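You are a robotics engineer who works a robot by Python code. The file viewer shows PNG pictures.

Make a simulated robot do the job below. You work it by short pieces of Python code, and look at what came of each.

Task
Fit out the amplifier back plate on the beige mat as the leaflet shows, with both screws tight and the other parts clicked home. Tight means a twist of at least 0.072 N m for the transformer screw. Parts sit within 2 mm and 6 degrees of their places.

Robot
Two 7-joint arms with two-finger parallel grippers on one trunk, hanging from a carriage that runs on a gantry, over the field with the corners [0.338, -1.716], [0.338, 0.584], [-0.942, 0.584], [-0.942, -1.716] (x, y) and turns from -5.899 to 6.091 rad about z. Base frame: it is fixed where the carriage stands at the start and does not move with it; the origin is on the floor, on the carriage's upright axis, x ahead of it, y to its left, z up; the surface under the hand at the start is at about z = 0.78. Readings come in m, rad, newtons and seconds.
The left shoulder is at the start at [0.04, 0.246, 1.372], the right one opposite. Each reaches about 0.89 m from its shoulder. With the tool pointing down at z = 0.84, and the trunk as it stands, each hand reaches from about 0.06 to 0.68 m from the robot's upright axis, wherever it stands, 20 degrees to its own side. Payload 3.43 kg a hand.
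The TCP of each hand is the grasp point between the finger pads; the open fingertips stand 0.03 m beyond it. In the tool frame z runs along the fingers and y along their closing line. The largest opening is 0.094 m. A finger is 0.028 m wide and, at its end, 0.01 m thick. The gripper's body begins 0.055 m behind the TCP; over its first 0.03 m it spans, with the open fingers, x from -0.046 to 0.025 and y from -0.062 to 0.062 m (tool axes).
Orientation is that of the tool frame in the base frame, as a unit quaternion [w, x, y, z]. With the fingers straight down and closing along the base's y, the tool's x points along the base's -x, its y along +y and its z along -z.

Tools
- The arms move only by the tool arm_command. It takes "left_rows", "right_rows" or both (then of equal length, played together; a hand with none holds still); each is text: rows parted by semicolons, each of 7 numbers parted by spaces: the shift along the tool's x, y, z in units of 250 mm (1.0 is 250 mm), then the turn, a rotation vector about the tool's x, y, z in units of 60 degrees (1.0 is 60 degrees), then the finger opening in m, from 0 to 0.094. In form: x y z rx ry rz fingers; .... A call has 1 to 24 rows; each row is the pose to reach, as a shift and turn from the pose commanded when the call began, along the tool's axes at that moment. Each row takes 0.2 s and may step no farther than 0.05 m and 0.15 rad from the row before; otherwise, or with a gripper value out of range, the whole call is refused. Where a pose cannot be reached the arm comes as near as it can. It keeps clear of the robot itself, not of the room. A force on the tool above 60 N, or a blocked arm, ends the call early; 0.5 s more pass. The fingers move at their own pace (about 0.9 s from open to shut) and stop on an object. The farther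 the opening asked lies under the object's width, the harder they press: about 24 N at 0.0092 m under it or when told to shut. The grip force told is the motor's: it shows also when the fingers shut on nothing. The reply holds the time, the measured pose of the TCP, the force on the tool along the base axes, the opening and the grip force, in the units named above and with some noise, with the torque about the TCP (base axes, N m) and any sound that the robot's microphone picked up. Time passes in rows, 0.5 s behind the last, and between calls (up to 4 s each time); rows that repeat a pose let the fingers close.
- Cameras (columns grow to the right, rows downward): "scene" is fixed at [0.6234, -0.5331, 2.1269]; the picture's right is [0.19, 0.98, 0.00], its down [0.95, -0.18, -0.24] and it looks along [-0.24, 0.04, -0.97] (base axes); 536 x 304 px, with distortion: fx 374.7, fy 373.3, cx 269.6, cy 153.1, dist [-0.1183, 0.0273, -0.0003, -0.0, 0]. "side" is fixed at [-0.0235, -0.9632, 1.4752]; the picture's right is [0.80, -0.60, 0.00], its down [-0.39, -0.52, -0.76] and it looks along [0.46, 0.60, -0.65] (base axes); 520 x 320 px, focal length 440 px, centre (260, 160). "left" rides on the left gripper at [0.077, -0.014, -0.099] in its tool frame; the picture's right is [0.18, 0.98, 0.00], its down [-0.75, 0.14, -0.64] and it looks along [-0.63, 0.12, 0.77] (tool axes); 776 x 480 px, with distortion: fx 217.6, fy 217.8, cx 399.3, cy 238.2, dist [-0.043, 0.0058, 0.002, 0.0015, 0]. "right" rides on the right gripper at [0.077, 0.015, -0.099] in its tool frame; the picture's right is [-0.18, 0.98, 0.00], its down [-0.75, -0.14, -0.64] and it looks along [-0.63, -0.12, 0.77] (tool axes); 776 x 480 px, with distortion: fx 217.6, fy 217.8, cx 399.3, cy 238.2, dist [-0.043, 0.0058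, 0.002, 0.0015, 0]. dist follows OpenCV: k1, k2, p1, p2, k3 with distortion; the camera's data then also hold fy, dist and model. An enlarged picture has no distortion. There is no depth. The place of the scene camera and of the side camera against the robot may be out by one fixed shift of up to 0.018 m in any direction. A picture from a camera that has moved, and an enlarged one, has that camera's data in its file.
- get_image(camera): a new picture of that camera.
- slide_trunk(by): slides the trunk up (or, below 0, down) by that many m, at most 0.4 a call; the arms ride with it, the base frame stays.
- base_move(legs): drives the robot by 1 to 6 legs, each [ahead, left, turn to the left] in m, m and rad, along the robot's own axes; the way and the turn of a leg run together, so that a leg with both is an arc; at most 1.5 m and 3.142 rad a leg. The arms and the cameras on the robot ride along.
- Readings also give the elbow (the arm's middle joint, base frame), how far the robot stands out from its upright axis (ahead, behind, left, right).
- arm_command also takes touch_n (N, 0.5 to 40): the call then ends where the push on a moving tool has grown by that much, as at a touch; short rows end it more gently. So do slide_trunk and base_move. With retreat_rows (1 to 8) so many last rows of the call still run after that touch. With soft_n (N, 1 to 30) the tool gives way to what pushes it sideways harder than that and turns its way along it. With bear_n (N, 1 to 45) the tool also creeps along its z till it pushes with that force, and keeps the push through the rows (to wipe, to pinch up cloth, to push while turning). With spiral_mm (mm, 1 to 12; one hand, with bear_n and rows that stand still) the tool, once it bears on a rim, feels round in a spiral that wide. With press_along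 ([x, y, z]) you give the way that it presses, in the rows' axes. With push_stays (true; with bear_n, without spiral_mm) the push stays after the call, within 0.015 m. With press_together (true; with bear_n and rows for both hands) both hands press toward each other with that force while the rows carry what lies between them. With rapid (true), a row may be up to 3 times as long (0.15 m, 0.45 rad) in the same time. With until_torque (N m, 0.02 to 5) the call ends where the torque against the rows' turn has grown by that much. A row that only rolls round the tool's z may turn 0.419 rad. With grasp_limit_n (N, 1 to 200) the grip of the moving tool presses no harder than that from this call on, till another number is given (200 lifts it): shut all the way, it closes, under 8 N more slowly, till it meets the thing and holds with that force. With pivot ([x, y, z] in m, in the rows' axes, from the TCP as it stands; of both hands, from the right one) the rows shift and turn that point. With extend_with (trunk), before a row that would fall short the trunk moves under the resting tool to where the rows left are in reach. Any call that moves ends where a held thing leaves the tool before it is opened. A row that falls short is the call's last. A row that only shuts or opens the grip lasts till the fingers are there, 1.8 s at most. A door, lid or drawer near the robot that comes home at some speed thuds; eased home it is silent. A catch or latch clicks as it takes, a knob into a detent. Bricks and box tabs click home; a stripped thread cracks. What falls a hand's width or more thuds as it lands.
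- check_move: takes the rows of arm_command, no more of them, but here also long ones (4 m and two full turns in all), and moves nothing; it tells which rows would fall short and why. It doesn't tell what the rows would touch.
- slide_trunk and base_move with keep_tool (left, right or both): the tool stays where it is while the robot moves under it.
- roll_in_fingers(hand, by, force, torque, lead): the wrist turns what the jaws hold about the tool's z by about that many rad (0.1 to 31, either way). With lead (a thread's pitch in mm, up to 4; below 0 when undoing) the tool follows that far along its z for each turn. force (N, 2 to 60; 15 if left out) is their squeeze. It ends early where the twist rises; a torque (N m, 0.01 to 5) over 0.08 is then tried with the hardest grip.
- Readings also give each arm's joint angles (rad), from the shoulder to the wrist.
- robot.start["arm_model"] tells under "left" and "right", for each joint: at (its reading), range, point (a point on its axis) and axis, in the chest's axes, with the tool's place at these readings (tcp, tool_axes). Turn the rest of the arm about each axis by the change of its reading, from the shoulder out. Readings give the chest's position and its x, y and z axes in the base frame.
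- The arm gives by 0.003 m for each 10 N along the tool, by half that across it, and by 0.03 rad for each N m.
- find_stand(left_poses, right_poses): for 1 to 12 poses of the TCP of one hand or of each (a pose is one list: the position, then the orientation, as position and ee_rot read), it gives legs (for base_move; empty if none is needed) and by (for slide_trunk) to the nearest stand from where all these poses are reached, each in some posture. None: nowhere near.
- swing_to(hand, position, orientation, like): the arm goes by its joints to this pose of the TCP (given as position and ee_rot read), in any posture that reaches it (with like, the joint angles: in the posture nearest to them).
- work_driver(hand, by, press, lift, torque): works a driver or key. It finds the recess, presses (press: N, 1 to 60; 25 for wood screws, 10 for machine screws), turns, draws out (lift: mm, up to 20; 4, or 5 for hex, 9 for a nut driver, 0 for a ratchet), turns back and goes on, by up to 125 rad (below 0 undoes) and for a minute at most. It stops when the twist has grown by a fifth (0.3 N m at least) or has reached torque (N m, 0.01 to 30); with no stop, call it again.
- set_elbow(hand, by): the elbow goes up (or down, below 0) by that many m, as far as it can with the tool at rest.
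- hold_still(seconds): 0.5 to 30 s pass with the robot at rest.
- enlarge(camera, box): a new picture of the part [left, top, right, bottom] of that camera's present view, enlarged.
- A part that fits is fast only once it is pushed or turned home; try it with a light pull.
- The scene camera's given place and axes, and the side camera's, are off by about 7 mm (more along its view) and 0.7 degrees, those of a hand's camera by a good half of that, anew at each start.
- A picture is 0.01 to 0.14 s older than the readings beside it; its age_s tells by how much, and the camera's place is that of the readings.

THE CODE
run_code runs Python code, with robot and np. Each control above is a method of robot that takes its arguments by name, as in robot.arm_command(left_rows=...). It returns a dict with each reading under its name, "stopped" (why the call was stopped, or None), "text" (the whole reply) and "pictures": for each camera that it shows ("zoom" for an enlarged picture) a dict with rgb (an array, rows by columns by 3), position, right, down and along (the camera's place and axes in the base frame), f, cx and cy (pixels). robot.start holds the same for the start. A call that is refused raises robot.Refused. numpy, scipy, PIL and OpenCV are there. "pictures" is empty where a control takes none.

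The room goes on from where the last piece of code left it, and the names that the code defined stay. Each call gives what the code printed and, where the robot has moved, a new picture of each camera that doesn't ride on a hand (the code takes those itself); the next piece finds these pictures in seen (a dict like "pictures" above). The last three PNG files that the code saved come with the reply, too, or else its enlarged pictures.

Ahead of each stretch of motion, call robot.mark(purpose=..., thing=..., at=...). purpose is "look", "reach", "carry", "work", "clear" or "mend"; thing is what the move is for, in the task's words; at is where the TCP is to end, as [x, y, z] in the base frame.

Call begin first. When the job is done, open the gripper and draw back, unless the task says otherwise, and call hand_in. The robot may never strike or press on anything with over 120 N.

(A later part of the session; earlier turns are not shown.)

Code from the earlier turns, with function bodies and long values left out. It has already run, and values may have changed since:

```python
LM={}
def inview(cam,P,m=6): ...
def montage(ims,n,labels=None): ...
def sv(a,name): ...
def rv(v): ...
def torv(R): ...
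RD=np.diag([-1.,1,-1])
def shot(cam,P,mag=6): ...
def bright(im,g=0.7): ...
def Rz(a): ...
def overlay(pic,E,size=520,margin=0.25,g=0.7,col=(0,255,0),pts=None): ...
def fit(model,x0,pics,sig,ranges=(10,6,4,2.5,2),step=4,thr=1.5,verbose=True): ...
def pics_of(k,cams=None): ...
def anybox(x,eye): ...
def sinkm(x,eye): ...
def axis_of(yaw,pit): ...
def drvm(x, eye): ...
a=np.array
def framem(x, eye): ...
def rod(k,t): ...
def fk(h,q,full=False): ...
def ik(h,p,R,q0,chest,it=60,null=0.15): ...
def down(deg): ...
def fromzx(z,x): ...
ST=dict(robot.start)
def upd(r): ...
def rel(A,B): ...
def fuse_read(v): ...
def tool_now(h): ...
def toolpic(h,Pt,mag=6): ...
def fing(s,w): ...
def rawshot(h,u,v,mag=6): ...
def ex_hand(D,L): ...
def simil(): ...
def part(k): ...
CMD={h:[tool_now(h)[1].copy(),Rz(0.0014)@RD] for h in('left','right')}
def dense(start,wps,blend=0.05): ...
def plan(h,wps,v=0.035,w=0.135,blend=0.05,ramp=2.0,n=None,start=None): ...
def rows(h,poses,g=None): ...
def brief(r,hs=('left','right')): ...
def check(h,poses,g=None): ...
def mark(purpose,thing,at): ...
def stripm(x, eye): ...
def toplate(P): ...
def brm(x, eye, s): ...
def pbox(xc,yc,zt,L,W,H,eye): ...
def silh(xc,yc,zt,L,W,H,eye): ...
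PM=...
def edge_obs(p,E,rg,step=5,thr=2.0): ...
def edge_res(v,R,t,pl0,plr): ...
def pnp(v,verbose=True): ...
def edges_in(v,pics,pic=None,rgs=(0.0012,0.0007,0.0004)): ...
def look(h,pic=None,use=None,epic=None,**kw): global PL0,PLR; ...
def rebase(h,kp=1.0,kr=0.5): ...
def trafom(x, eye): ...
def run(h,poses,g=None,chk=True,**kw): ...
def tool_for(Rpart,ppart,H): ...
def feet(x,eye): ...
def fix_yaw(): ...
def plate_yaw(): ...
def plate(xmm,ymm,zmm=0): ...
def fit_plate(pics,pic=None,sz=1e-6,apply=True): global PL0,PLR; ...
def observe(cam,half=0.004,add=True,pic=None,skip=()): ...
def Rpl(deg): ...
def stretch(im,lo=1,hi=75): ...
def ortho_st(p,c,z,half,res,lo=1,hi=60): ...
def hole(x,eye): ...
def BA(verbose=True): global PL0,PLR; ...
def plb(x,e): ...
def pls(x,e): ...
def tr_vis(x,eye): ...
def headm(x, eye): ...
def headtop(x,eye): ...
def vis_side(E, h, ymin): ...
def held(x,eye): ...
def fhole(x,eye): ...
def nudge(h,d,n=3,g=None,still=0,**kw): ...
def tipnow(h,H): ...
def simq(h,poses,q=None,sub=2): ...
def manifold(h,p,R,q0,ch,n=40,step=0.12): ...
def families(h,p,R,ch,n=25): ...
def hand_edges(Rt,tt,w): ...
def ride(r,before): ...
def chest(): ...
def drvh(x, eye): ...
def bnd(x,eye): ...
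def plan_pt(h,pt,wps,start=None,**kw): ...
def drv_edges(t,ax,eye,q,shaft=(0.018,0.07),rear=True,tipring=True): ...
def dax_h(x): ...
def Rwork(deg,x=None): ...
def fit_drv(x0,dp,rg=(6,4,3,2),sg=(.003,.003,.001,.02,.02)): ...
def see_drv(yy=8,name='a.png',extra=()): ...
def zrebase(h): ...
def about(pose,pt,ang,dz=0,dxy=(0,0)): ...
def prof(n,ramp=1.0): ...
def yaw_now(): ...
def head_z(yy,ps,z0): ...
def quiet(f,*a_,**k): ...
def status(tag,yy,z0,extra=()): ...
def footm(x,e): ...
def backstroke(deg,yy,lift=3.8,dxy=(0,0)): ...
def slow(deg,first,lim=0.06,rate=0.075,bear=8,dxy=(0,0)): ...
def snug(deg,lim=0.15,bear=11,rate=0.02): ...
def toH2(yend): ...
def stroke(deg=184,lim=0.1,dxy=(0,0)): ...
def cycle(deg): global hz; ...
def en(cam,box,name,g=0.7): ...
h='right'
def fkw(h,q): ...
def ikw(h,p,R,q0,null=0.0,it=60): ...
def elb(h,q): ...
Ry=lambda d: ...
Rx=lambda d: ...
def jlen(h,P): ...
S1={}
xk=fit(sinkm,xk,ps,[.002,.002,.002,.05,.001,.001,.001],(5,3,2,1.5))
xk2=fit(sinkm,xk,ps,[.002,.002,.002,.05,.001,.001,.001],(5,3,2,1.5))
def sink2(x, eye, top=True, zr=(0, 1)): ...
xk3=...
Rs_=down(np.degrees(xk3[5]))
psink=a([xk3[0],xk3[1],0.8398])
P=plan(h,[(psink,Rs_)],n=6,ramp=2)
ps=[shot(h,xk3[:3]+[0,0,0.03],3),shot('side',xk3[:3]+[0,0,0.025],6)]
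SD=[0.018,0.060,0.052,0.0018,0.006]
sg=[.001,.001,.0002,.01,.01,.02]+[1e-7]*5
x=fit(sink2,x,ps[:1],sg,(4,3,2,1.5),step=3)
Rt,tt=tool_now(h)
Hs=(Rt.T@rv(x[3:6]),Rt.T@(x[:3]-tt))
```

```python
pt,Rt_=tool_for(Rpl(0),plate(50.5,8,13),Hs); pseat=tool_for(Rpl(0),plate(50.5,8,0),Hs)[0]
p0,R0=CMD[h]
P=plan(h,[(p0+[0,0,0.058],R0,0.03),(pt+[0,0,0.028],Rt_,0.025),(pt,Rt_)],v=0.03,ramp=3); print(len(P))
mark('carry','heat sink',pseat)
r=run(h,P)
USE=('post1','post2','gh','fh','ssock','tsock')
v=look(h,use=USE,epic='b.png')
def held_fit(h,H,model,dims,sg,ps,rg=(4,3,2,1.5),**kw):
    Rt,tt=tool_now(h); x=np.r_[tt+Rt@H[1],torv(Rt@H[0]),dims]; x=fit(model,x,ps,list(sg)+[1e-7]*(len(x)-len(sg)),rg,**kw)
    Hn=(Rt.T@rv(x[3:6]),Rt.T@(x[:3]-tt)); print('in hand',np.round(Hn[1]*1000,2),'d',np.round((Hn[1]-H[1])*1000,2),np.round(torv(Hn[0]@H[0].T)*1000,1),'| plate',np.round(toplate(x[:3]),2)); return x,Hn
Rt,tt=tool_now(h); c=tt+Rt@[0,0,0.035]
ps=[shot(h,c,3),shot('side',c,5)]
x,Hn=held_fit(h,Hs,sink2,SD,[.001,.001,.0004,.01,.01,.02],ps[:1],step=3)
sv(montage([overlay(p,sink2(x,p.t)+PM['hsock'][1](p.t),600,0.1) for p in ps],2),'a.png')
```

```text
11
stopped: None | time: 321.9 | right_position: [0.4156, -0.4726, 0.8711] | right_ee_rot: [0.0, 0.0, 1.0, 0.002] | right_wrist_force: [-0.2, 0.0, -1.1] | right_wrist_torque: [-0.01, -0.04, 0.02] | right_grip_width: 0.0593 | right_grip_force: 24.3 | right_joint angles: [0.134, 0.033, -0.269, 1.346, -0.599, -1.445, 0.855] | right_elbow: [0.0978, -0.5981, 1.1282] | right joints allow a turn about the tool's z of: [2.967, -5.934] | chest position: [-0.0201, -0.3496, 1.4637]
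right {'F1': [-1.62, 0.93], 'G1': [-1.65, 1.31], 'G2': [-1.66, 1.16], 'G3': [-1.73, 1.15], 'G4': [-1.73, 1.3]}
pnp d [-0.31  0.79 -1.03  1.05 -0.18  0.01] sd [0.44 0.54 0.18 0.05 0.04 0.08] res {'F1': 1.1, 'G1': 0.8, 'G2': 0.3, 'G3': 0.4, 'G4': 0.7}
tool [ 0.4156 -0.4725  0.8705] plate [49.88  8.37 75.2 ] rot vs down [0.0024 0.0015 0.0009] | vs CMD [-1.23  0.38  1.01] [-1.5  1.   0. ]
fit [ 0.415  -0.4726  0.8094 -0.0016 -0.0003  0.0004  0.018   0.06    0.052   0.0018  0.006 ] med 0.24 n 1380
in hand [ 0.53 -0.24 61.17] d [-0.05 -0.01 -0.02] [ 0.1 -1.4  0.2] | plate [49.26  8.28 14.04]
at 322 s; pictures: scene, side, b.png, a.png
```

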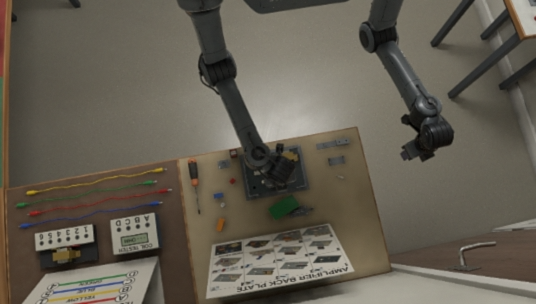

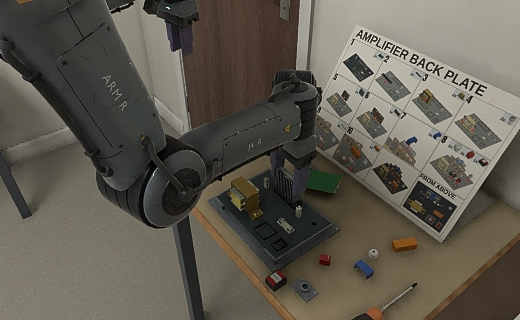

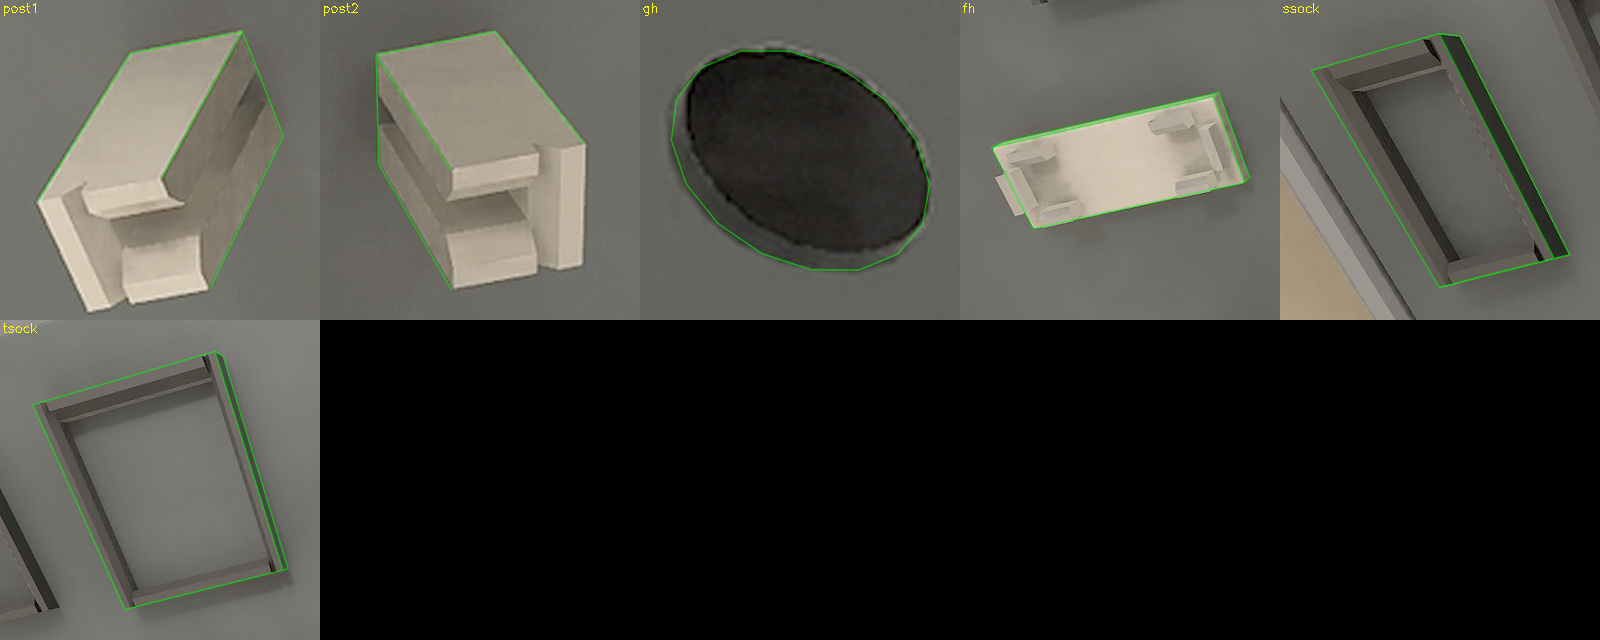

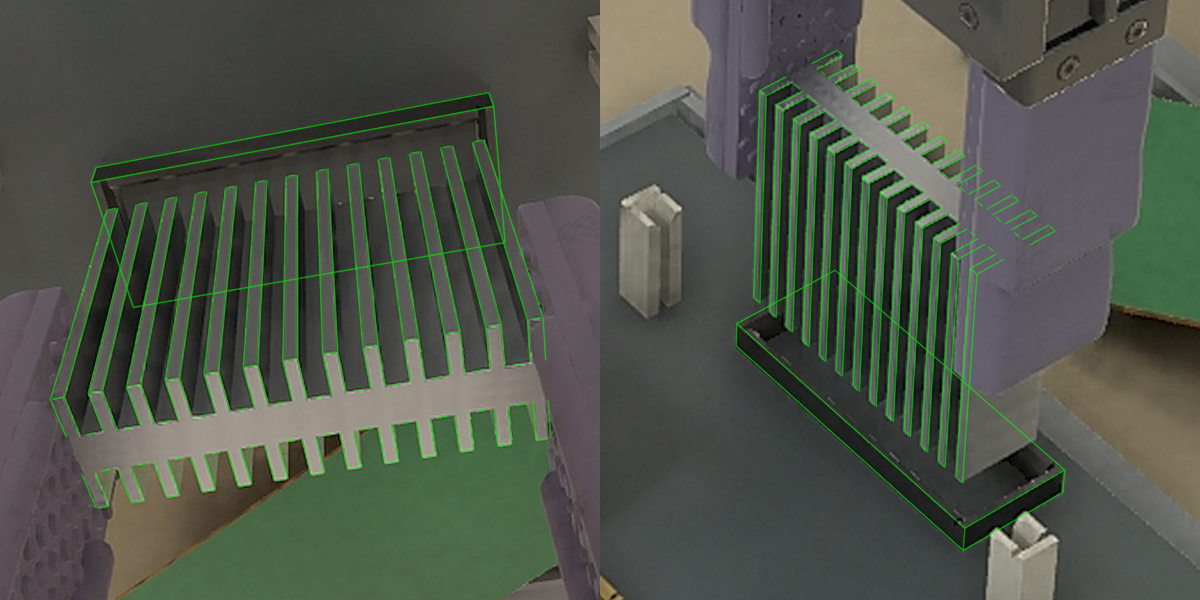

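```python
Hs=Hn; EP1=dict(v['epics']); EP1['hsock']=ps[0]
rebase(h,0.4,0.3)
pt,Rt_=tool_for(Rpl(0),plate(50.5,8,6.0),Hs)
r=run(h,plan(h,[(pt,Rt_)],n=4,ramp=1.5),touch_n=5)
v=look(h,use=USE)
Rt,tt=tool_now(h); c=tt+Rt@[0,0,0.035]
ps=[shot(h,c,3),shot('side',c,5)]
x,Hn=held_fit(h,Hs,sink2,SD,[.001,.001,.0004,.01,.01,.02],ps[:1],step=3)
sv(montage([overlay(p,sink2(x,p.t)+PM['hsock'][1](p.t),600,0.1) for p in ps],2),'a.png')
```

```text
rebase [-1.23  0.38  1.01] [-1.5  1.   0. ]
stopped: None | time: 323.0 | right_position: [0.4147, -0.472, 0.8634] | right_ee_rot: [0.0, 0.001, 1.0, 0.002] | right_wrist_force: [0.2, 0.0, -0.6] | right_wrist_torque: [0.0, 0.01, -0.03] | right_grip_width: 0.0593 | right_grip_force: 23.6 | right_joint angles: [0.145, 0.044, -0.286, 1.316, -0.583, -1.417, 0.853] | right_elbow: [0.0982, -0.6035, 1.1315] | right joints allow a turn about the tool's z of: [2.793, -5.934] | chest position: [-0.0201, -0.3497, 1.4637]
right {'F1': [0.25, -0.01], 'G1': [0.09, -0.1], 'G2': [0.15, -0.05], 'G3': [0.16, -0.09], 'G4': [0.09, -0.12]}
pnp d [ 0.39  0.8   0.85  0.77 -0.32 -0.57] sd [0.44 0.53 0.18 0.05 0.04 0.07] res {'F1': 1.3, 'G1': 0.9, 'G2': 0.3, 'G3': 0.4, 'G4': 0.9}
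tool [ 0.4165 -0.4727  0.8623] plate [50.75  8.11 67.03] rot vs down [ 0.0027  0.0012 -0.0001] | vs CMD [-0.39  0.12 -0.14] [-1.2 -0.6 -1.2]
fit [ 0.4159 -0.4728  0.8012 -0.001  -0.     -0.0008  0.018   0.06    0.052   0.0018  0.006 ] med 0.23 n 1367
in hand [ 0.55 -0.23 61.17] d [0.02 0.01 0.  ] [-0.2  0.5  0.2] | plate [50.12  8.05  5.86]
at 323 s; pictures: scene, side, a.png
```

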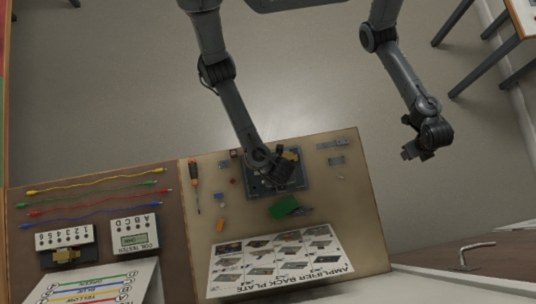

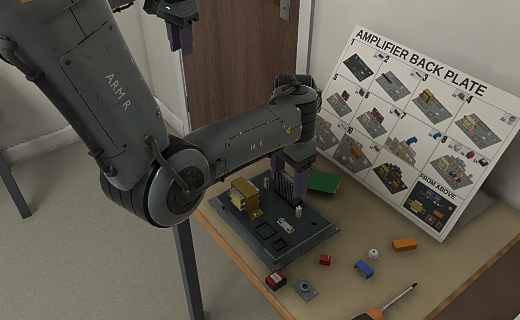

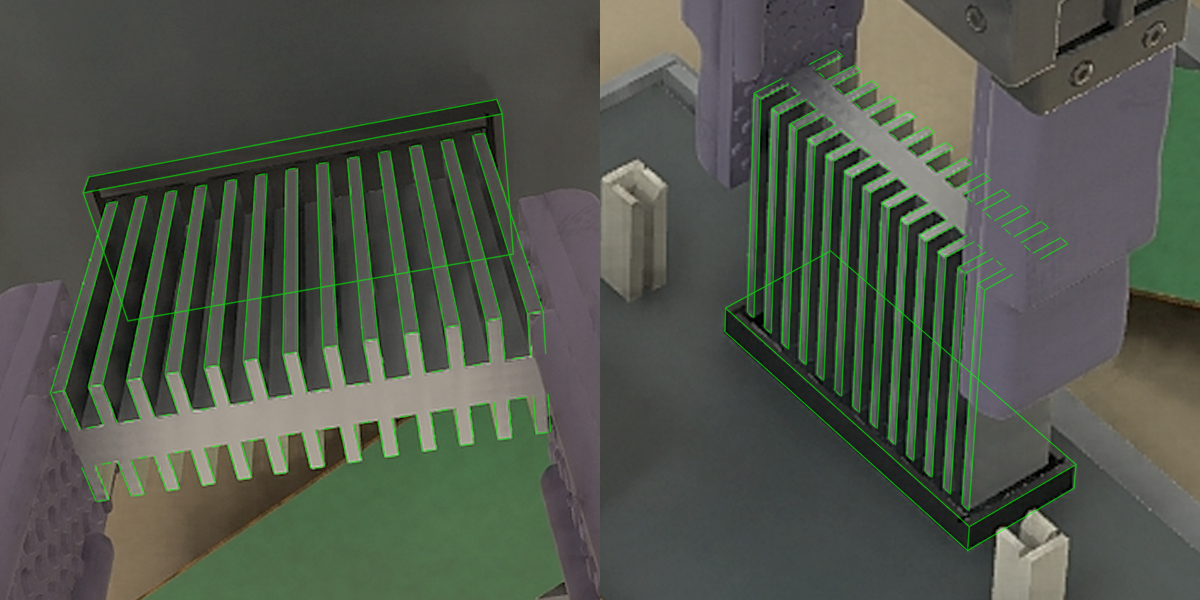

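```python
mark('work','heat sink: press home',pseat)
r=nudge(h,[0.15,0,-12],n=7,touch_n=22); print(r['text'][-300:])
def see_sink():
    global x,ps
    v=quiet(look,h,use=USE); Rt,tt=tool_now(h); c=tt+Rt@[0,0,0.035]; print('tool',np.round(toplate(tt),2),'vs CMD',np.round((tt-CMD[h][0])*1000,2))
    ps=[shot(h,c,3),shot('side',c,5)]
    x,Hn=held_fit(h,Hs,lambda x,e:sink2(x,e,zr=(0.3,1)),SD,[.001,.001,.001,.01,.01,.02],ps[:1],step=3)
    sv(montage([overlay(p,sink2(x,p.t)+PM['hsock'][1](p.t),600,0.1) for p in ps],2),'a.png')
see_sink()
```

```text
stopped: stopped in row 7 (right hand): the force on the tool changed by as much as was asked; the commanded pose now lies on the row's line, as far along as the tool got | time: 325.3 | right_position: [0.4173, -0.4718, 0.8567] | right_ee_rot: [0.0, 0.0, 1.0, 0.002] | right_wrist_force: [-0.6, -2.2, 0.4] | right_wrist_torque: [-0.04, 0.0, 0.04] | right_grip_width: 0.0593 | right_grip_force: 23.8 | right_joint angles: [0.154, 0.047, -0.3, 1.292, -0.572, -1.398, 0.852] | right_elbow: [0.1009, -0.6037, 1.1324] | right joints allow a turn about the tool's z of: [2.618, -5.76] | chest position: [-0.0201, -0.3499, 1.4636] | heard: snap | stopped in row 7 (right hand): the force on the tool changed by as much as was asked; the commanded pose now lies on the row's line, as far along as the tool got
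hest position: [-0.0201, -0.3499, 1.4636]
chest axes: [[1.0, -0.0017, -0.0001], [0.0017, 1.0, -0.0003], [0.0001, 0.0003, 1.0]]
heard: snap
stopped in row 7 (right hand): the force on the tool changed by as much as was asked; the commanded pose now lies on the row's line, as far along as the tool got
tool [51.12  8.18 60.77] vs CMD [-0.17  0.18  5.61]
fit [ 0.4162 -0.4728  0.7951 -0.0016 -0.0016  0.0019  0.018   0.06    0.052   0.0018  0.006 ] med 0.23 n 1125
in hand [ 0.58 -0.19 60.96] d [ 0.05  0.05 -0.21] [-1.4 -0.7  0.2] | plate [50.48  8.05 -0.19]
at 325 s; pictures: scene, side, a.png
```

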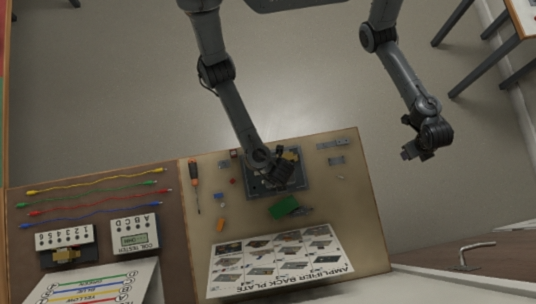

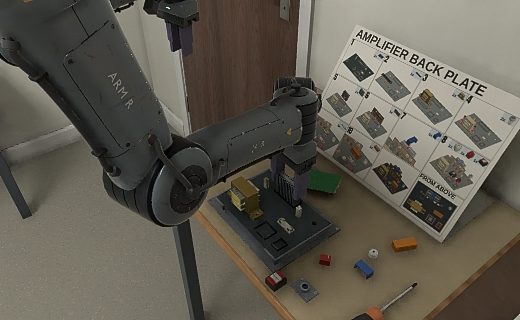

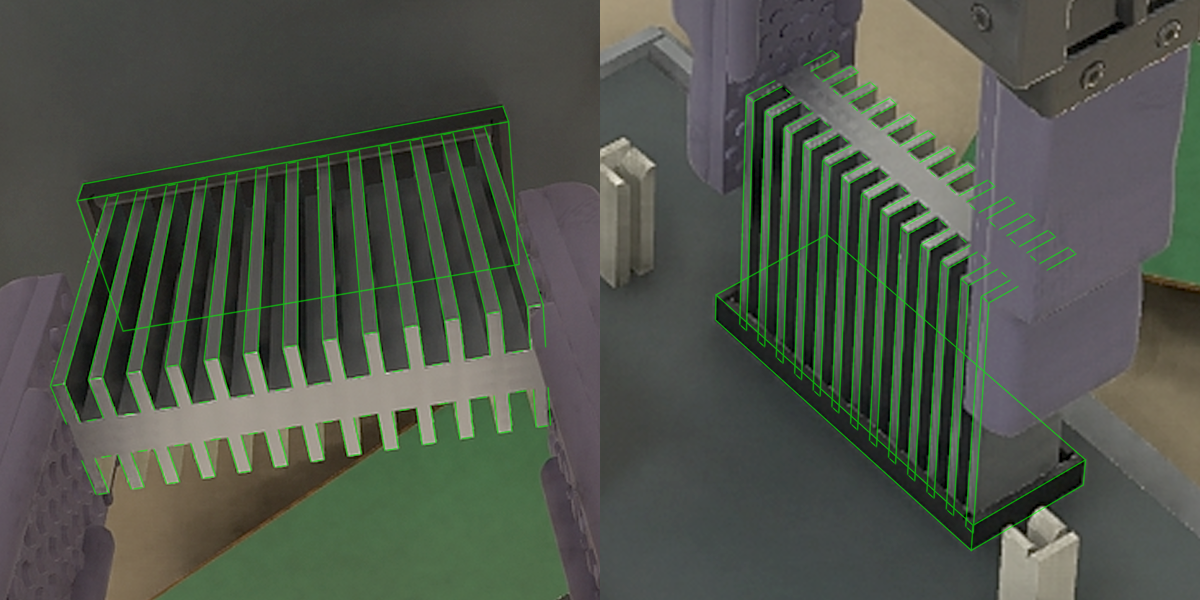

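```python
zrebase(h)
mark('work','heat sink: light pull',CMD[h][0]+[0,0,0.001])
r=nudge(h,[0,0,1.3],n=2,still=2)
see_sink()
```

```text
stopped: None | time: 326.1 | right_position: [0.4173, -0.4718, 0.8567] | right_ee_rot: [0.0, 0.0, 1.0, 0.002] | right_wrist_force: [-2.2, -1.6, -2.4] | right_mean force: [-1.68, -1.01, -2.39] | right_wrist_torque: [-0.05, 0.03, 0.03] | right_grip_width: 0.0593 | right_grip_force: 24.6 | right_joint angles: [0.154, 0.047, -0.3, 1.29, -0.572, -1.398, 0.85] | right_elbow: [0.0997, -0.6018, 1.1318] | right joints allow a turn about the tool's z of: [2.618, -5.76] | chest position: [-0.0204, -0.3498, 1.4637]
tool [51.14  8.15 60.75] vs CMD [-0.15  0.15 -0.93]
fit [ 0.4163 -0.4728  0.7951 -0.0014 -0.0017  0.0017  0.018   0.06    0.052   0.0018  0.006 ] med 0.24 n 1123
in hand [ 0.57 -0.19 60.96] d [ 0.04  0.05 -0.21] [-1.3 -1.1  0.1] | plate [50.5   8.03 -0.2 ]
at 326 s; pictures: scene, side, a.png
```

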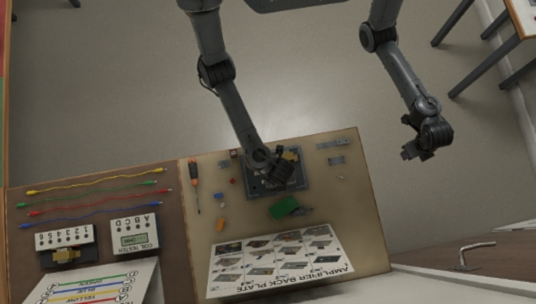

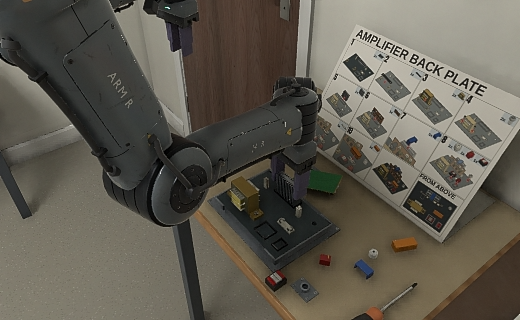

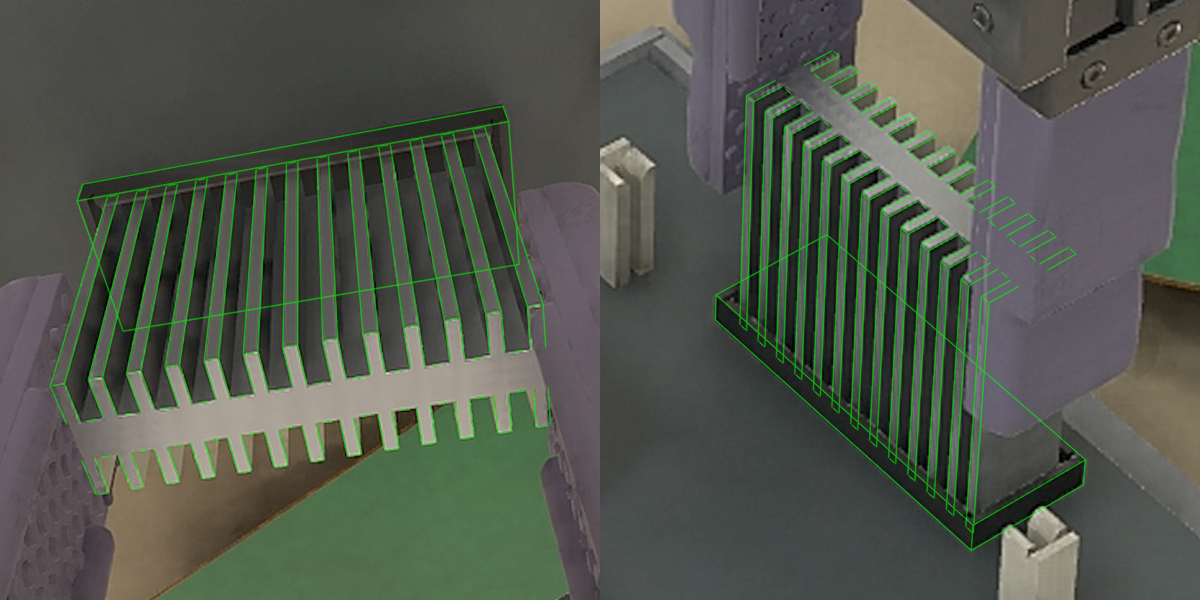

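```python
xp=part('pcb'); print(xp)
pp=[S1['pcb',c] for c in('scene','side','right')]+pics_of('pcb',['left2','right'])
xp=fit(anybox,xp,pp,[.001,.001,.001,.02,.02,.02,.001,.001,.0001],(4,3,2,1.5))
Rp=rv(xp[3:6]); print(Rp)
nb=Rp[:,2]*np.sign(Rp[2,2]); cb=Rp[:,0]*np.sign(-Rp[1,0]); ub=np.cross(nb,cb); Rb0=a([nb,cb,ub]).T; pb0=xp[:3].copy(); print(Rb0)
print({k:np.round(LM[k],4) for k in LM})
sv(montage([overlay(p,anybox(xp,p.t),480,0.35) for p in pp],3),'a.png')
```

```text
[ 0.4998 -0.4704  0.7972 -0.3589 -0.0414  1.9532  0.1076  0.0515  0.0016]
fit [ 0.4996 -0.4705  0.7973 -0.351  -0.036   1.9567  0.1078  0.0518  0.0018] med 0.27 n 1279
[[-0.3617 -0.8951 -0.2608]
 [ 0.9041 -0.405   0.1363]
 [-0.2277 -0.1864  0.9557]]
[[-0.2608  0.3617  0.8951]
 [ 0.1363 -0.9041  0.405 ]
 [ 0.9557  0.2277  0.1864]]
{'F1': array([ 0.2849, -0.5921,  0.7847]), 'F2': array([ 0.2849, -0.3702,  0.7847]), 'F3': array([ 0.4468, -0.3702,  0.7847]), 'F4': array([ 0.4469, -0.5923,  0.7847]), 'H1': array([ 0.3318, -0.4731,  0.7953]), 'H2': array([ 0.3318, -0.3972,  0.7953]), 'H3': array([ 0.4119, -0.5611,  0.7953]), 'G1': array([ 0.2929, -0.6732,  0.7837]), 'G2': array([ 0.2929, -0.6391,  0.7837]), 'G3': array([ 0.3128, -0.6391,  0.7837]), 'G4': array([ 0.3129, -0.6732,  0.7837]), 'S1': array([ 0.2998, -0.2223,  0.7933]), 'S2': array([ 0.2998, -0.1963,  0.7933]), 'P1': array([ 0.5099, -0.3922,  0.7837]), 'P2': array([ 0.5359, -0.3922,  0.7837]), 'P3': array([ 0.5358, -0.4502,  0.7837]), 'b1': array([ 0.0242,  0.0395, -0.0645]), 'b2': array([ 0.0242,  0.0217, -0.0645]), 'c1': array([0.0136, 0.0009, 0.0297])}
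at 326 s; pictures: a.png
```

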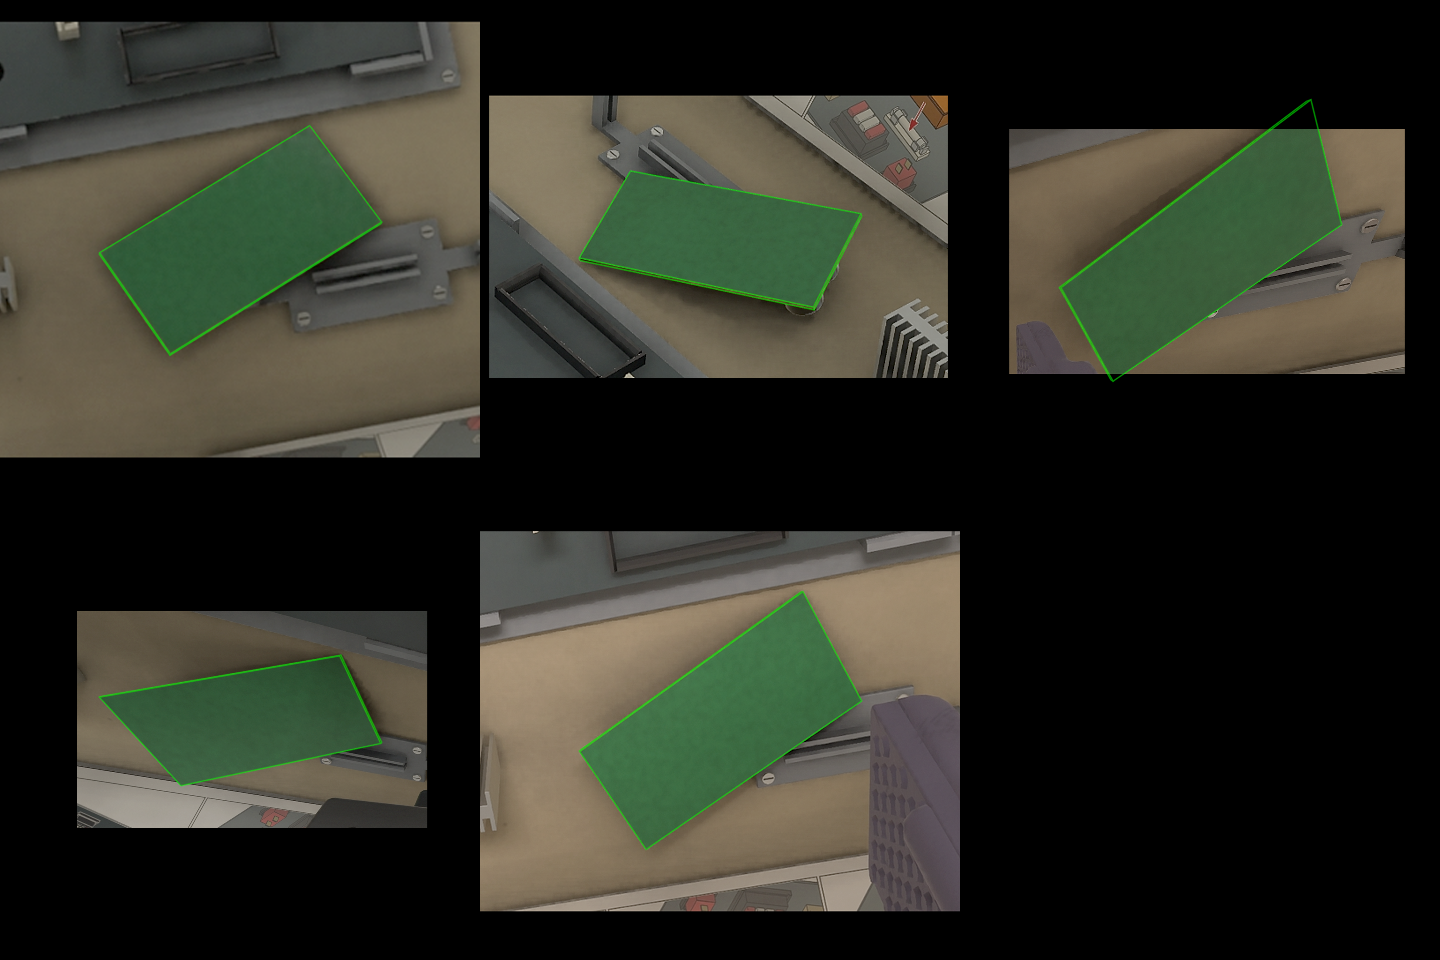

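```python
MA=a([[0,0,-1],[-1,0,0],[0,1,0]],float)   # tool axes of A in board axes (n,c,u): x=-c,y=u,z=-n
MB=a([[0,-1,0],[-1,0,0],[0,0,-1]],float)  # x=-c,y=-n,z=-u
print(np.linalg.det(MA),np.linalg.det(MB))
tA=a([0.0303-0.008,0.035,0]); tB=a([0,-0.001,0.026+0.0303-0.008])
pA,RA=pb0+Rb0@tA,Rb0@MA; print(pA)
s=np.sqrt(.5); Rbh=Ry(-12)@a([[0,-s,s],[1,0,0],[0,s,s]]).T; pbh=a([0.45,-0.35,0.905])
p0,R0=CMD[h]
W=[(p0+[0,0,0.04],R0,0.012),(pA+nb*0.065,RA,0.02),(pA+nb*0.026,RA)]
P=plan(h,W,v=0.03,w=0.135,ramp=2.5); print(len(P))
for (p,R),(q,e,el) in zip(P,simq(h,P)): print(np.round(p,3),np.round(q,2),round(e,4),np.round(el,3),[np.round(toplate(p+R@[0,sy*0.04,0.03])) for sy in(-1,1)])
P2=plan(h,[(pA+[-0.005,0,0.05],RA,0.025),(pbh+Rbh@tA,Rbh@MA)],start=(pA,RA)); print(len(P2))
for (p,R),(q,e,el) in list(zip(P+P2,simq(h,P+P2)))[len(P):]: print(np.round(p,3),np.round(q,2),round(e,4),np.round(el,3))
print(check(h,P[1::2]+[P[-1],(pA,RA)]+P2))
```

```text
1.0 1.0
[ 0.5064 -0.4991  0.8265]
14
[ 0.417 -0.473  0.863] [ 0.15  0.04 -0.29  1.31 -0.58 -1.41  0.85] 0.0 [ 0.099 -0.602  1.133] [array([ 51., -32.,  37.]), array([51., 48., 38.])]
[ 0.417 -0.473  0.881] [ 0.13  0.02 -0.24  1.37 -0.61 -1.47  0.85] 0.0 [ 0.094 -0.595  1.132] [array([ 51., -32.,  55.]), array([51., 48., 56.])]
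[ 0.422 -0.474  0.895] [ 0.12  0.01 -0.23  1.42 -0.59 -1.5   0.88] 0.0 [ 0.091 -0.592  1.131] [array([ 54., -33.,  70.]), array([59., 47., 70.])]
[ 0.429 -0.476  0.896] [ 0.12  0.03 -0.26  1.43 -0.52 -1.47  0.96] 0.0 [ 0.09  -0.598  1.131] [array([ 57., -34.,  70.]), array([72., 44., 71.])]
[ 0.437 -0.478  0.895] [ 0.12  0.05 -0.29  1.43 -0.44 -1.44  1.04] 0.0 [ 0.091 -0.604  1.131] [array([ 61., -35.,  68.]), array([86., 41., 70.])]
[ 0.445 -0.48   0.894] [ 0.13  0.07 -0.33  1.43 -0.35 -1.41  1.13] 0.0 [ 0.092 -0.609  1.132] [array([ 66., -35.,  67.]), array([100.,  37.,  70.])]
[ 0.453 -0.482  0.893] [ 0.14  0.08 -0.37  1.42 -0.26 -1.38  1.21] 0.0 [ 0.095 -0.614  1.133] [array([ 70., -35.,  65.]), array([114.,  32.,  70.])]
[ 0.461 -0.483  0.892] [ 0.15  0.1  -0.41  1.41 -0.17 -1.35  1.29] 0.0 [ 0.099 -0.617  1.134] [array([ 75., -34.,  64.]), array([127.,  26.,  70.])]
[ 0.469 -0.485  0.891] [ 0.17  0.11 -0.45  1.39 -0.08 -1.33  1.37] 0.0 [ 0.104 -0.62   1.135] [array([ 80., -33.,  62.]), array([139.,  20.,  71.])]
[ 0.477 -0.487  0.889] [ 0.19  0.12 -0.5   1.37  0.01 -1.31  1.45] 0.0 [ 0.109 -0.621  1.137] [array([ 86., -32.,  60.]), array([150.,  14.,  71.])]
[ 0.483 -0.489  0.887] [ 0.21  0.12 -0.54  1.34  0.1  -1.29  1.53] 0.0 [ 0.115 -0.62   1.138] [array([ 90., -30.,  56.]), array([160.,   7.,  69.])]
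[ 0.493 -0.492  0.874] [ 0.24  0.1  -0.55  1.25  0.14 -1.24  1.57] 0.0 [ 0.125 -0.615  1.141] [array([ 99., -32.,  43.]), array([171.,   1.,  58.])]
[ 0.498 -0.495  0.857] [ 0.26  0.08 -0.54  1.17  0.13 -1.19  1.57] 0.0 [ 0.131 -0.609  1.143] [array([104., -34.,  26.]), array([176.,  -2.,  41.])]
[ 0.5   -0.496  0.851] [ 0.27  0.08 -0.54  1.14  0.13 -1.17  1.57] 0.0 [ 0.134 -0.607  1.144] [array([106., -35.,  20.]), array([178.,  -3.,  35.])]
14
[ 0.506 -0.499  0.835] [ 0.29  0.06 -0.53  1.05  0.12 -1.11  1.57] 0.0 [ 0.143 -0.601  1.147]
[ 0.503 -0.498  0.861] [ 0.27  0.09 -0.53  1.17  0.12 -1.19  1.56] 0.0 [ 0.134 -0.61   1.144]
[ 0.5   -0.489  0.878] [ 0.23  0.09 -0.5   1.27  0.07 -1.2   1.52] 0.0 [ 0.121 -0.614  1.14 ]
[ 0.498 -0.479  0.884] [ 0.18  0.09 -0.43  1.33 -0.04 -1.16  1.46] 0.0 [ 0.108 -0.613  1.136]
[ 0.496 -0.466  0.889] [ 0.15  0.07 -0.36  1.36 -0.16 -1.11  1.4 ] 0.0 [ 0.098 -0.609  1.133]
[ 0.494 -0.454  0.894] [ 0.13  0.05 -0.3   1.38 -0.29 -1.06  1.35] 0.0 [ 0.092 -0.604  1.131]
[ 0.492 -0.441  0.899] [ 0.12  0.03 -0.23  1.38 -0.43 -1.01  1.3 ] 0.0 [ 0.089 -0.598  1.131]
[ 0.491 -0.428  0.904] [ 0.12  0.01 -0.17  1.37 -0.57 -0.96  1.26] 0.0 [ 0.091 -0.593  1.131]
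[ 0.489 -0.416  0.908] [ 0.14 -0.01 -0.13  1.33 -0.71 -0.91  1.23] 0.0 [ 0.097 -0.59   1.133]
[ 0.487 -0.403  0.913] [ 0.17 -0.01 -0.09  1.29 -0.84 -0.86  1.19] 0.0 [ 0.107 -0.589  1.135]
[ 0.485 -0.391  0.918] [ 0.21 -0.02 -0.07  1.23 -0.96 -0.81  1.15] 0.0 [ 0.12  -0.589  1.139]
[ 0.483 -0.378  0.923] [ 0.26 -0.01 -0.07  1.15 -1.05 -0.75  1.1 ] 0.0 [ 0.136 -0.59   1.144]
[ 0.481 -0.369  0.926] [ 0.3  -0.01 -0.07  1.08 -1.12 -0.7   1.06] 0.0 [ 0.15 -0.59  1.15]
[ 0.481 -0.366  0.928] [ 0.32 -0.01 -0.07  1.06 -1.14 -0.69  1.04] 0.0 [ 0.155 -0.591  1.152]
every row is in reach
at 326 s; pictures: scene, side
```

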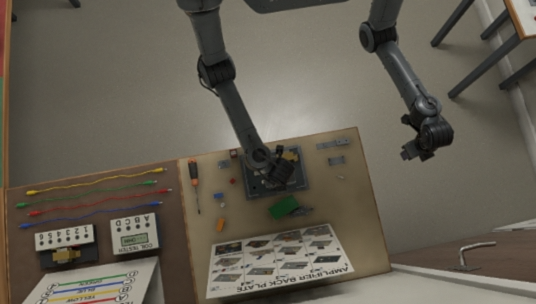

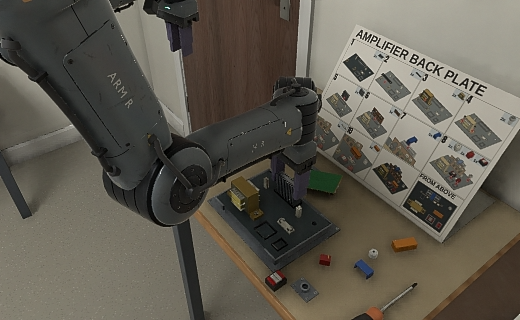

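```python
L='left'; print(CMD[L])
pB,RB=pbh+Rbh@tB,Rbh@MB; pBpre=pB+Rbh[:,2]*0.03
qL=a(ST['left_joint angles']); qe,e,_=ikw(L,pBpre,RB,[0.1,0.15,0.2,1.4,0.9,-0.75,0]); print(qe,e,elb(L,qe))
for s_ in np.linspace(0,1,6):
    p,R=fkw(L,qL+(qe-qL)*s_); print(np.round(p,3),np.round(R[:,2],2),np.round(R[:,0],2))
PL=plan(L,[(pBpre,RB)],n=14,ramp=3)
pI,RI=plate(34,8,26+32)+Rpl(0)@tB,Rpl(0)@MB; sh=a([0,0.14,0])
PL2=plan(L,[(pI+sh+[0,0,0.025],RI,0.02),(pI+sh,RI)],start=(pB,RB))
for (p,R),(q,e,el) in zip(PL+PL2,simq(L,PL+PL2)): print(np.round(p,3),np.round(q,2),round(e,4),np.round(el,3))
print(check(L,PL[1::2]+[(pB,RB)]+PL2[1::2]+[PL2[-1],(pI+sh-[0,0,0.035],RI)]))
```

```text
[array([ 0.4213, -0.0494,  0.9904]), array([[-0.9667, -0.2557,  0.    ],
       [-0.2557,  0.9667,  0.0002],
       [-0.0001,  0.0002, -1.    ]])]
[ 0.2127 -0.4014  0.5348  1.62    0.6289 -1.6817 -1.1593] 0.27075048146450964 [ 0.1133 -0.2216  1.1584]
[ 0.42  -0.048  0.992] [-0.01 -0.   -1.  ] [-0.97 -0.26  0.01]
[ 0.43  -0.056  0.988] [ 0.03 -0.12 -0.99] [-0.98 -0.2  -0.01]
[ 0.438 -0.066  0.983] [ 0.07 -0.22 -0.97] [-0.99 -0.14 -0.04]
[ 0.442 -0.078  0.975] [ 0.11 -0.31 -0.94] [-0.99 -0.09 -0.09]
[ 0.442 -0.095  0.966] [ 0.15 -0.39 -0.91] [-0.99 -0.04 -0.15]
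[ 0.438 -0.116  0.956] [ 0.18 -0.46 -0.87] [-0.98 -0.   -0.21]
[ 0.422 -0.053  0.99 ] [ 0.05 -0.04  0.2   1.76 -0.15 -1.8   0.21] 0.0 [ 0.068 -0.11   1.127]
[ 0.422 -0.064  0.988] [ 0.05 -0.07  0.21  1.76 -0.15 -1.79  0.18] 0.0 [ 0.067 -0.122  1.127]
[ 0.423 -0.083  0.986] [ 0.05 -0.13  0.24  1.77 -0.16 -1.77  0.13] 0.0 [ 0.066 -0.142  1.129]
[ 0.425 -0.105  0.983] [ 0.05 -0.21  0.28  1.77 -0.17 -1.75  0.07] 0.0 [ 0.066 -0.165  1.132]
[ 0.426 -0.127  0.98 ] [ 0.05 -0.28  0.33  1.76 -0.18 -1.72  0.01] 0.0 [ 0.067 -0.189  1.138]
[ 0.428 -0.15   0.978] [ 0.06 -0.36  0.37  1.75 -0.2  -1.7  -0.05] 0.0 [ 0.069 -0.212  1.145]
[ 0.429 -0.172  0.975] [ 0.08 -0.4   0.42  1.74 -0.2  -1.68 -0.13] 0.0245 [ 0.072 -0.224  1.15 ]
[ 0.431 -0.194  0.972] [ 0.09 -0.4   0.47  1.73 -0.19 -1.67 -0.21] 0.0836 [ 0.077 -0.223  1.15 ]
[ 0.432 -0.217  0.969] [ 0.11 -0.4   0.52  1.72 -0.16 -1.66 -0.31] 0.1422 [ 0.083 -0.222  1.151]
[ 0.434 -0.239  0.966] [ 0.14 -0.4   0.57  1.71 -0.11 -1.67 -0.43] 0.1992 [ 0.09  -0.221  1.152]
[ 0.435 -0.261  0.963] [ 0.16 -0.4   0.61  1.71 -0.04 -1.68 -0.55] 0.2527 [ 0.097 -0.22   1.153]
[ 0.437 -0.28   0.961] [ 0.18 -0.4   0.63  1.7   0.05 -1.69 -0.68] 0.2925 [ 0.102 -0.219  1.154]
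[ 0.437 -0.291  0.959] [ 0.19 -0.4   0.62  1.69  0.16 -1.69 -0.79] 0.3092 [ 0.106 -0.219  1.155]
[ 0.438 -0.295  0.959] [ 0.2  -0.4   0.6   1.67  0.29 -1.69 -0.9 ] 0.3049 [ 0.107 -0.22   1.156]
[ 0.441 -0.316  0.938] [ 0.2  -0.4   0.59  1.61  0.38 -1.6  -0.95] 0.3289 [ 0.108 -0.22   1.156]
[ 0.439 -0.317  0.937] [ 0.17 -0.4   0.53  1.63  0.47 -1.56 -0.92] 0.3301 [ 0.1   -0.222  1.155]
[ 0.436 -0.318  0.937] [ 0.13 -0.4   0.46  1.66  0.54 -1.49 -0.84] 0.3295 [ 0.087 -0.223  1.152]
[ 0.433 -0.32   0.936] [ 0.08 -0.4   0.39  1.67  0.54 -1.43 -0.69] 0.3193 [ 0.073 -0.225  1.15 ]
[ 0.43  -0.321  0.935] [ 0.02 -0.4   0.31  1.68  0.48 -1.37 -0.46] 0.288 [ 0.055 -0.227  1.149]
[ 0.427 -0.322  0.934] [-0.05 -0.4   0.21  1.66  0.36 -1.31 -0.16] 0.2247 [ 0.036 -0.23   1.148]
[ 0.424 -0.323  0.933] [-0.09 -0.4   0.09  1.64  0.3  -1.27  0.14] 0.1425 [ 0.022 -0.234  1.149]
[ 0.421 -0.325  0.933] [-0.11 -0.4  -0.04  1.62  0.34 -1.24  0.35] 0.0672 [ 0.017 -0.237  1.151]
[ 0.418 -0.326  0.932] [-0.1  -0.4  -0.15  1.6   0.47 -1.25  0.47] 0.0132 [ 0.021 -0.24   1.152]
[ 0.415 -0.327  0.931] [-0.07 -0.37 -0.25  1.57  0.63 -1.26  0.55] 0.0 [ 0.029 -0.232  1.149]
[ 0.413 -0.328  0.93 ] [-0.02 -0.32 -0.34  1.53  0.78 -1.29  0.63] 0.0 [ 0.042 -0.222  1.145]
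[ 0.41  -0.329  0.929] [ 0.03 -0.29 -0.42  1.48  0.93 -1.33  0.7 ] 0.0 [ 0.058 -0.213  1.144]
[ 0.408 -0.33   0.928] [ 0.09 -0.27 -0.49  1.41  1.06 -1.38  0.77] 0.0 [ 0.076 -0.208  1.145]
[ 0.406 -0.331  0.926] [ 0.15 -0.25 -0.55  1.33  1.19 -1.43  0.83] 0.0 [ 0.096 -0.205  1.148]
[ 0.405 -0.332  0.925] [ 0.22 -0.25 -0.61  1.24  1.3  -1.49  0.9 ] 0.0 [ 0.116 -0.204  1.153]
[ 0.4   -0.334  0.91 ] [ 0.2  -0.29 -0.55  1.2   1.24 -1.42  0.93] 0.0 [ 0.109 -0.216  1.155]
[ 0.4   -0.334  0.902] [ 0.19 -0.31 -0.51  1.18  1.2  -1.38  0.95] 0.0 [ 0.105 -0.222  1.156]
left hand would fall short: row 3, 4, 5, 6, 7, 8, 9, 10, 11, 12, 13, 14, 15, 16, 17, 18 (row 3: the arm would meet the robot's body; short by 0.04 m and 0.157 rad; another posture of the arm reaches the last pose; with extend_with the robot looks for a place from which the rows are in reach)
at 326 s; pictures: scene, side
```

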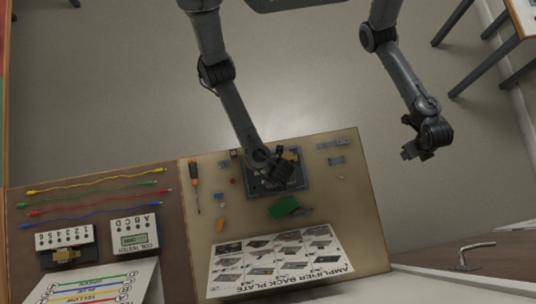

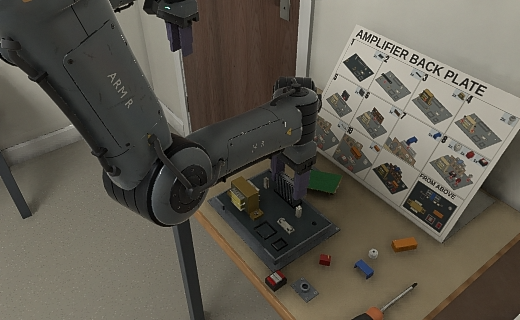

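```python
def ikq2(h,p,R,q0,q2):
    ch,Rc=chest(); M=manifold(h,ch+Rc.T@(p-ch),Rc.T@R,a(q0,float),ch,step=0.04,n=60); return min((m[0] for m in M),key=lambda q:abs(q[1]-q2)+0.02*np.linalg.norm(q-a(q0)))
qe=ikq2(L,pBpre,RB,[0.2,0.15,-0.3,1.3,-0.85,-0.75,1.0],0.3); print(qe,elb(L,qe))
def jpath(h,qe,goal,n,ramp=3,q0=None,start=None):
    q0=a(ST[h+'_joint angles']) if q0 is None else q0; st=start or CMD[h]; pa,Ra=fkw(h,q0); pe,Re=fkw(h,qe); out=[]
    for s_ in prof(n,ramp):
        p,R=fkw(h,q0+(qe-q0)*s_); out.append((p+(st[0]-pa)*(1-s_)+(goal[0]-pe)*s_,rv(torv(st[1]@Ra.T)*(1-s_)+torv(goal[1]@Re.T)*s_)@R))
    return out
PL=jpath(L,qe,(pBpre,RB),14)
for (p,R),(q,e,el) in zip(PL+PL2,simq(L,PL+PL2)): print(np.round(p,3),np.round(q,2),round(e,4),np.round(el,3))
print(check(L,PL+[(pB,RB)]+PL2[1::3]+[PL2[-1],(pI+sh-[0,0,0.035],RI)]))
```

```text
[ 0.2451  0.3056 -0.3767  1.4145 -1.1507 -0.4211  1.4486] [ 0.1276 -0.013   1.1538]
[ 0.427 -0.051  0.99 ] [ 0.05 -0.02  0.18  1.75 -0.15 -1.79  0.23] 0.0 [ 0.069 -0.104  1.127]
[ 0.442 -0.056  0.989] [ 0.06  0.    0.14  1.74 -0.15 -1.72  0.25] 0.0 [ 0.071 -0.098  1.127]
[ 0.466 -0.067  0.989] [ 0.07  0.03  0.08  1.72 -0.15 -1.62  0.29] 0.0 [ 0.075 -0.091  1.128]
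[ 0.492 -0.086  0.989] [ 0.08  0.04  0.03  1.69 -0.15 -1.49  0.31] 0.0 [ 0.08  -0.089  1.129]
[ 0.512 -0.11   0.989] [ 0.09  0.02  0.    1.67 -0.16 -1.38  0.3 ] 0.0 [ 0.083 -0.097  1.129]
[ 0.526 -0.138  0.988] [ 0.09 -0.03  0.02  1.64 -0.2  -1.28  0.27] 0.0 [ 0.083 -0.114  1.129]
[ 0.532 -0.167  0.986] [ 0.09 -0.11  0.08  1.62 -0.27 -1.21  0.23] 0.0 [ 0.082 -0.14   1.131]
[ 0.531 -0.197  0.982] [ 0.1  -0.21  0.17  1.59 -0.39 -1.17  0.2 ] 0.0 [ 0.082 -0.171  1.136]
[ 0.521 -0.226  0.978] [ 0.11 -0.32  0.29  1.56 -0.54 -1.18  0.18] 0.0 [ 0.085 -0.202  1.144]
[ 0.505 -0.252  0.972] [ 0.14 -0.4   0.44  1.53 -0.73 -1.22  0.2 ] 0.0122 [ 0.092 -0.224  1.154]
[ 0.482 -0.273  0.966] [ 0.19 -0.4   0.6   1.47 -1.   -1.3   0.33] 0.0684 [ 0.105 -0.22   1.155]
[ 0.458 -0.287  0.962] [ 0.26 -0.4   0.76  1.4  -1.3  -1.39  0.53] 0.0977 [ 0.125 -0.216  1.16 ]
[ 0.443 -0.293  0.96 ] [ 0.33 -0.4   0.9   1.33 -1.47 -1.46  0.69] 0.1227 [ 0.142 -0.214  1.166]
[ 0.438 -0.295  0.959] [ 0.43 -0.4   1.14  1.35 -1.47 -1.63  0.62] 0.2267 [ 0.167 -0.21   1.176]
[ 0.441 -0.316  0.938] [ 0.21 -0.4   0.62  1.29 -1.26 -1.28  0.62] 0.0331 [ 0.111 -0.219  1.157]
[ 0.439 -0.317  0.937] [ 0.15 -0.4   0.53  1.35 -1.17 -1.25  0.69] 0.0233 [ 0.094 -0.222  1.153]
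[ 0.436 -0.318  0.937] [ 0.08 -0.4   0.42  1.43 -1.04 -1.22  0.76] 0.0153 [ 0.074 -0.224  1.15 ]
[ 0.433 -0.32   0.936] [ 0.02 -0.4   0.32  1.49 -0.88 -1.21  0.81] 0.0045 [ 0.055 -0.227  1.149]
[ 0.43  -0.321  0.935] [-0.03 -0.38  0.21  1.55 -0.72 -1.21  0.86] 0.0 [ 0.039 -0.225  1.146]
[ 0.427 -0.322  0.934] [-0.07 -0.35  0.09  1.58 -0.55 -1.22  0.92] 0.0 [ 0.028 -0.217  1.143]
[ 0.424 -0.323  0.933] [-0.09 -0.3  -0.02  1.61 -0.39 -1.23  0.99] 0.0 [ 0.021 -0.205  1.139]
[ 0.421 -0.325  0.933] [-0.1  -0.25 -0.13  1.62 -0.24 -1.25  1.07] 0.0 [ 0.019 -0.193  1.135]
[ 0.418 -0.326  0.932] [-0.08 -0.21 -0.23  1.62 -0.09 -1.28  1.15] 0.0 [ 0.023 -0.18   1.132]
[ 0.415 -0.327  0.931] [-0.06 -0.16 -0.32  1.61  0.04 -1.32  1.25] 0.0 [ 0.03  -0.169  1.13 ]
[ 0.413 -0.328  0.93 ] [-0.02 -0.13 -0.4   1.59  0.16 -1.37  1.34] 0.0 [ 0.041 -0.16   1.129]
[ 0.41  -0.329  0.929] [ 0.02 -0.11 -0.48  1.56  0.26 -1.42  1.43] 0.0 [ 0.054 -0.154  1.129]
[ 0.408 -0.33   0.928] [ 0.06 -0.09 -0.53  1.52  0.34 -1.47  1.52] 0.0 [ 0.067 -0.151  1.13 ]
[ 0.406 -0.331  0.926] [ 0.1  -0.09 -0.58  1.48  0.42 -1.53  1.61] 0.0 [ 0.081 -0.151  1.132]
[ 0.405 -0.332  0.925] [ 0.15 -0.09 -0.62  1.43  0.48 -1.59  1.69] 0.0 [ 0.094 -0.153  1.135]
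[ 0.4   -0.334  0.91 ] [ 0.14 -0.11 -0.61  1.38  0.49 -1.56  1.71] 0.0 [ 0.093 -0.159  1.136]
[ 0.4   -0.334  0.902] [ 0.14 -0.12 -0.6   1.35  0.48 -1.53  1.7 ] 0.0 [ 0.092 -0.162  1.136]
left hand would fall short: row 21, 22, 23 (row 21: the arm would meet the other arm; short by 0.018 m and 0.122 rad; another posture of the arm reaches the last pose; with extend_with the robot looks for a place from which the rows are in reach)
at 326 s; pictures: scene, side
```

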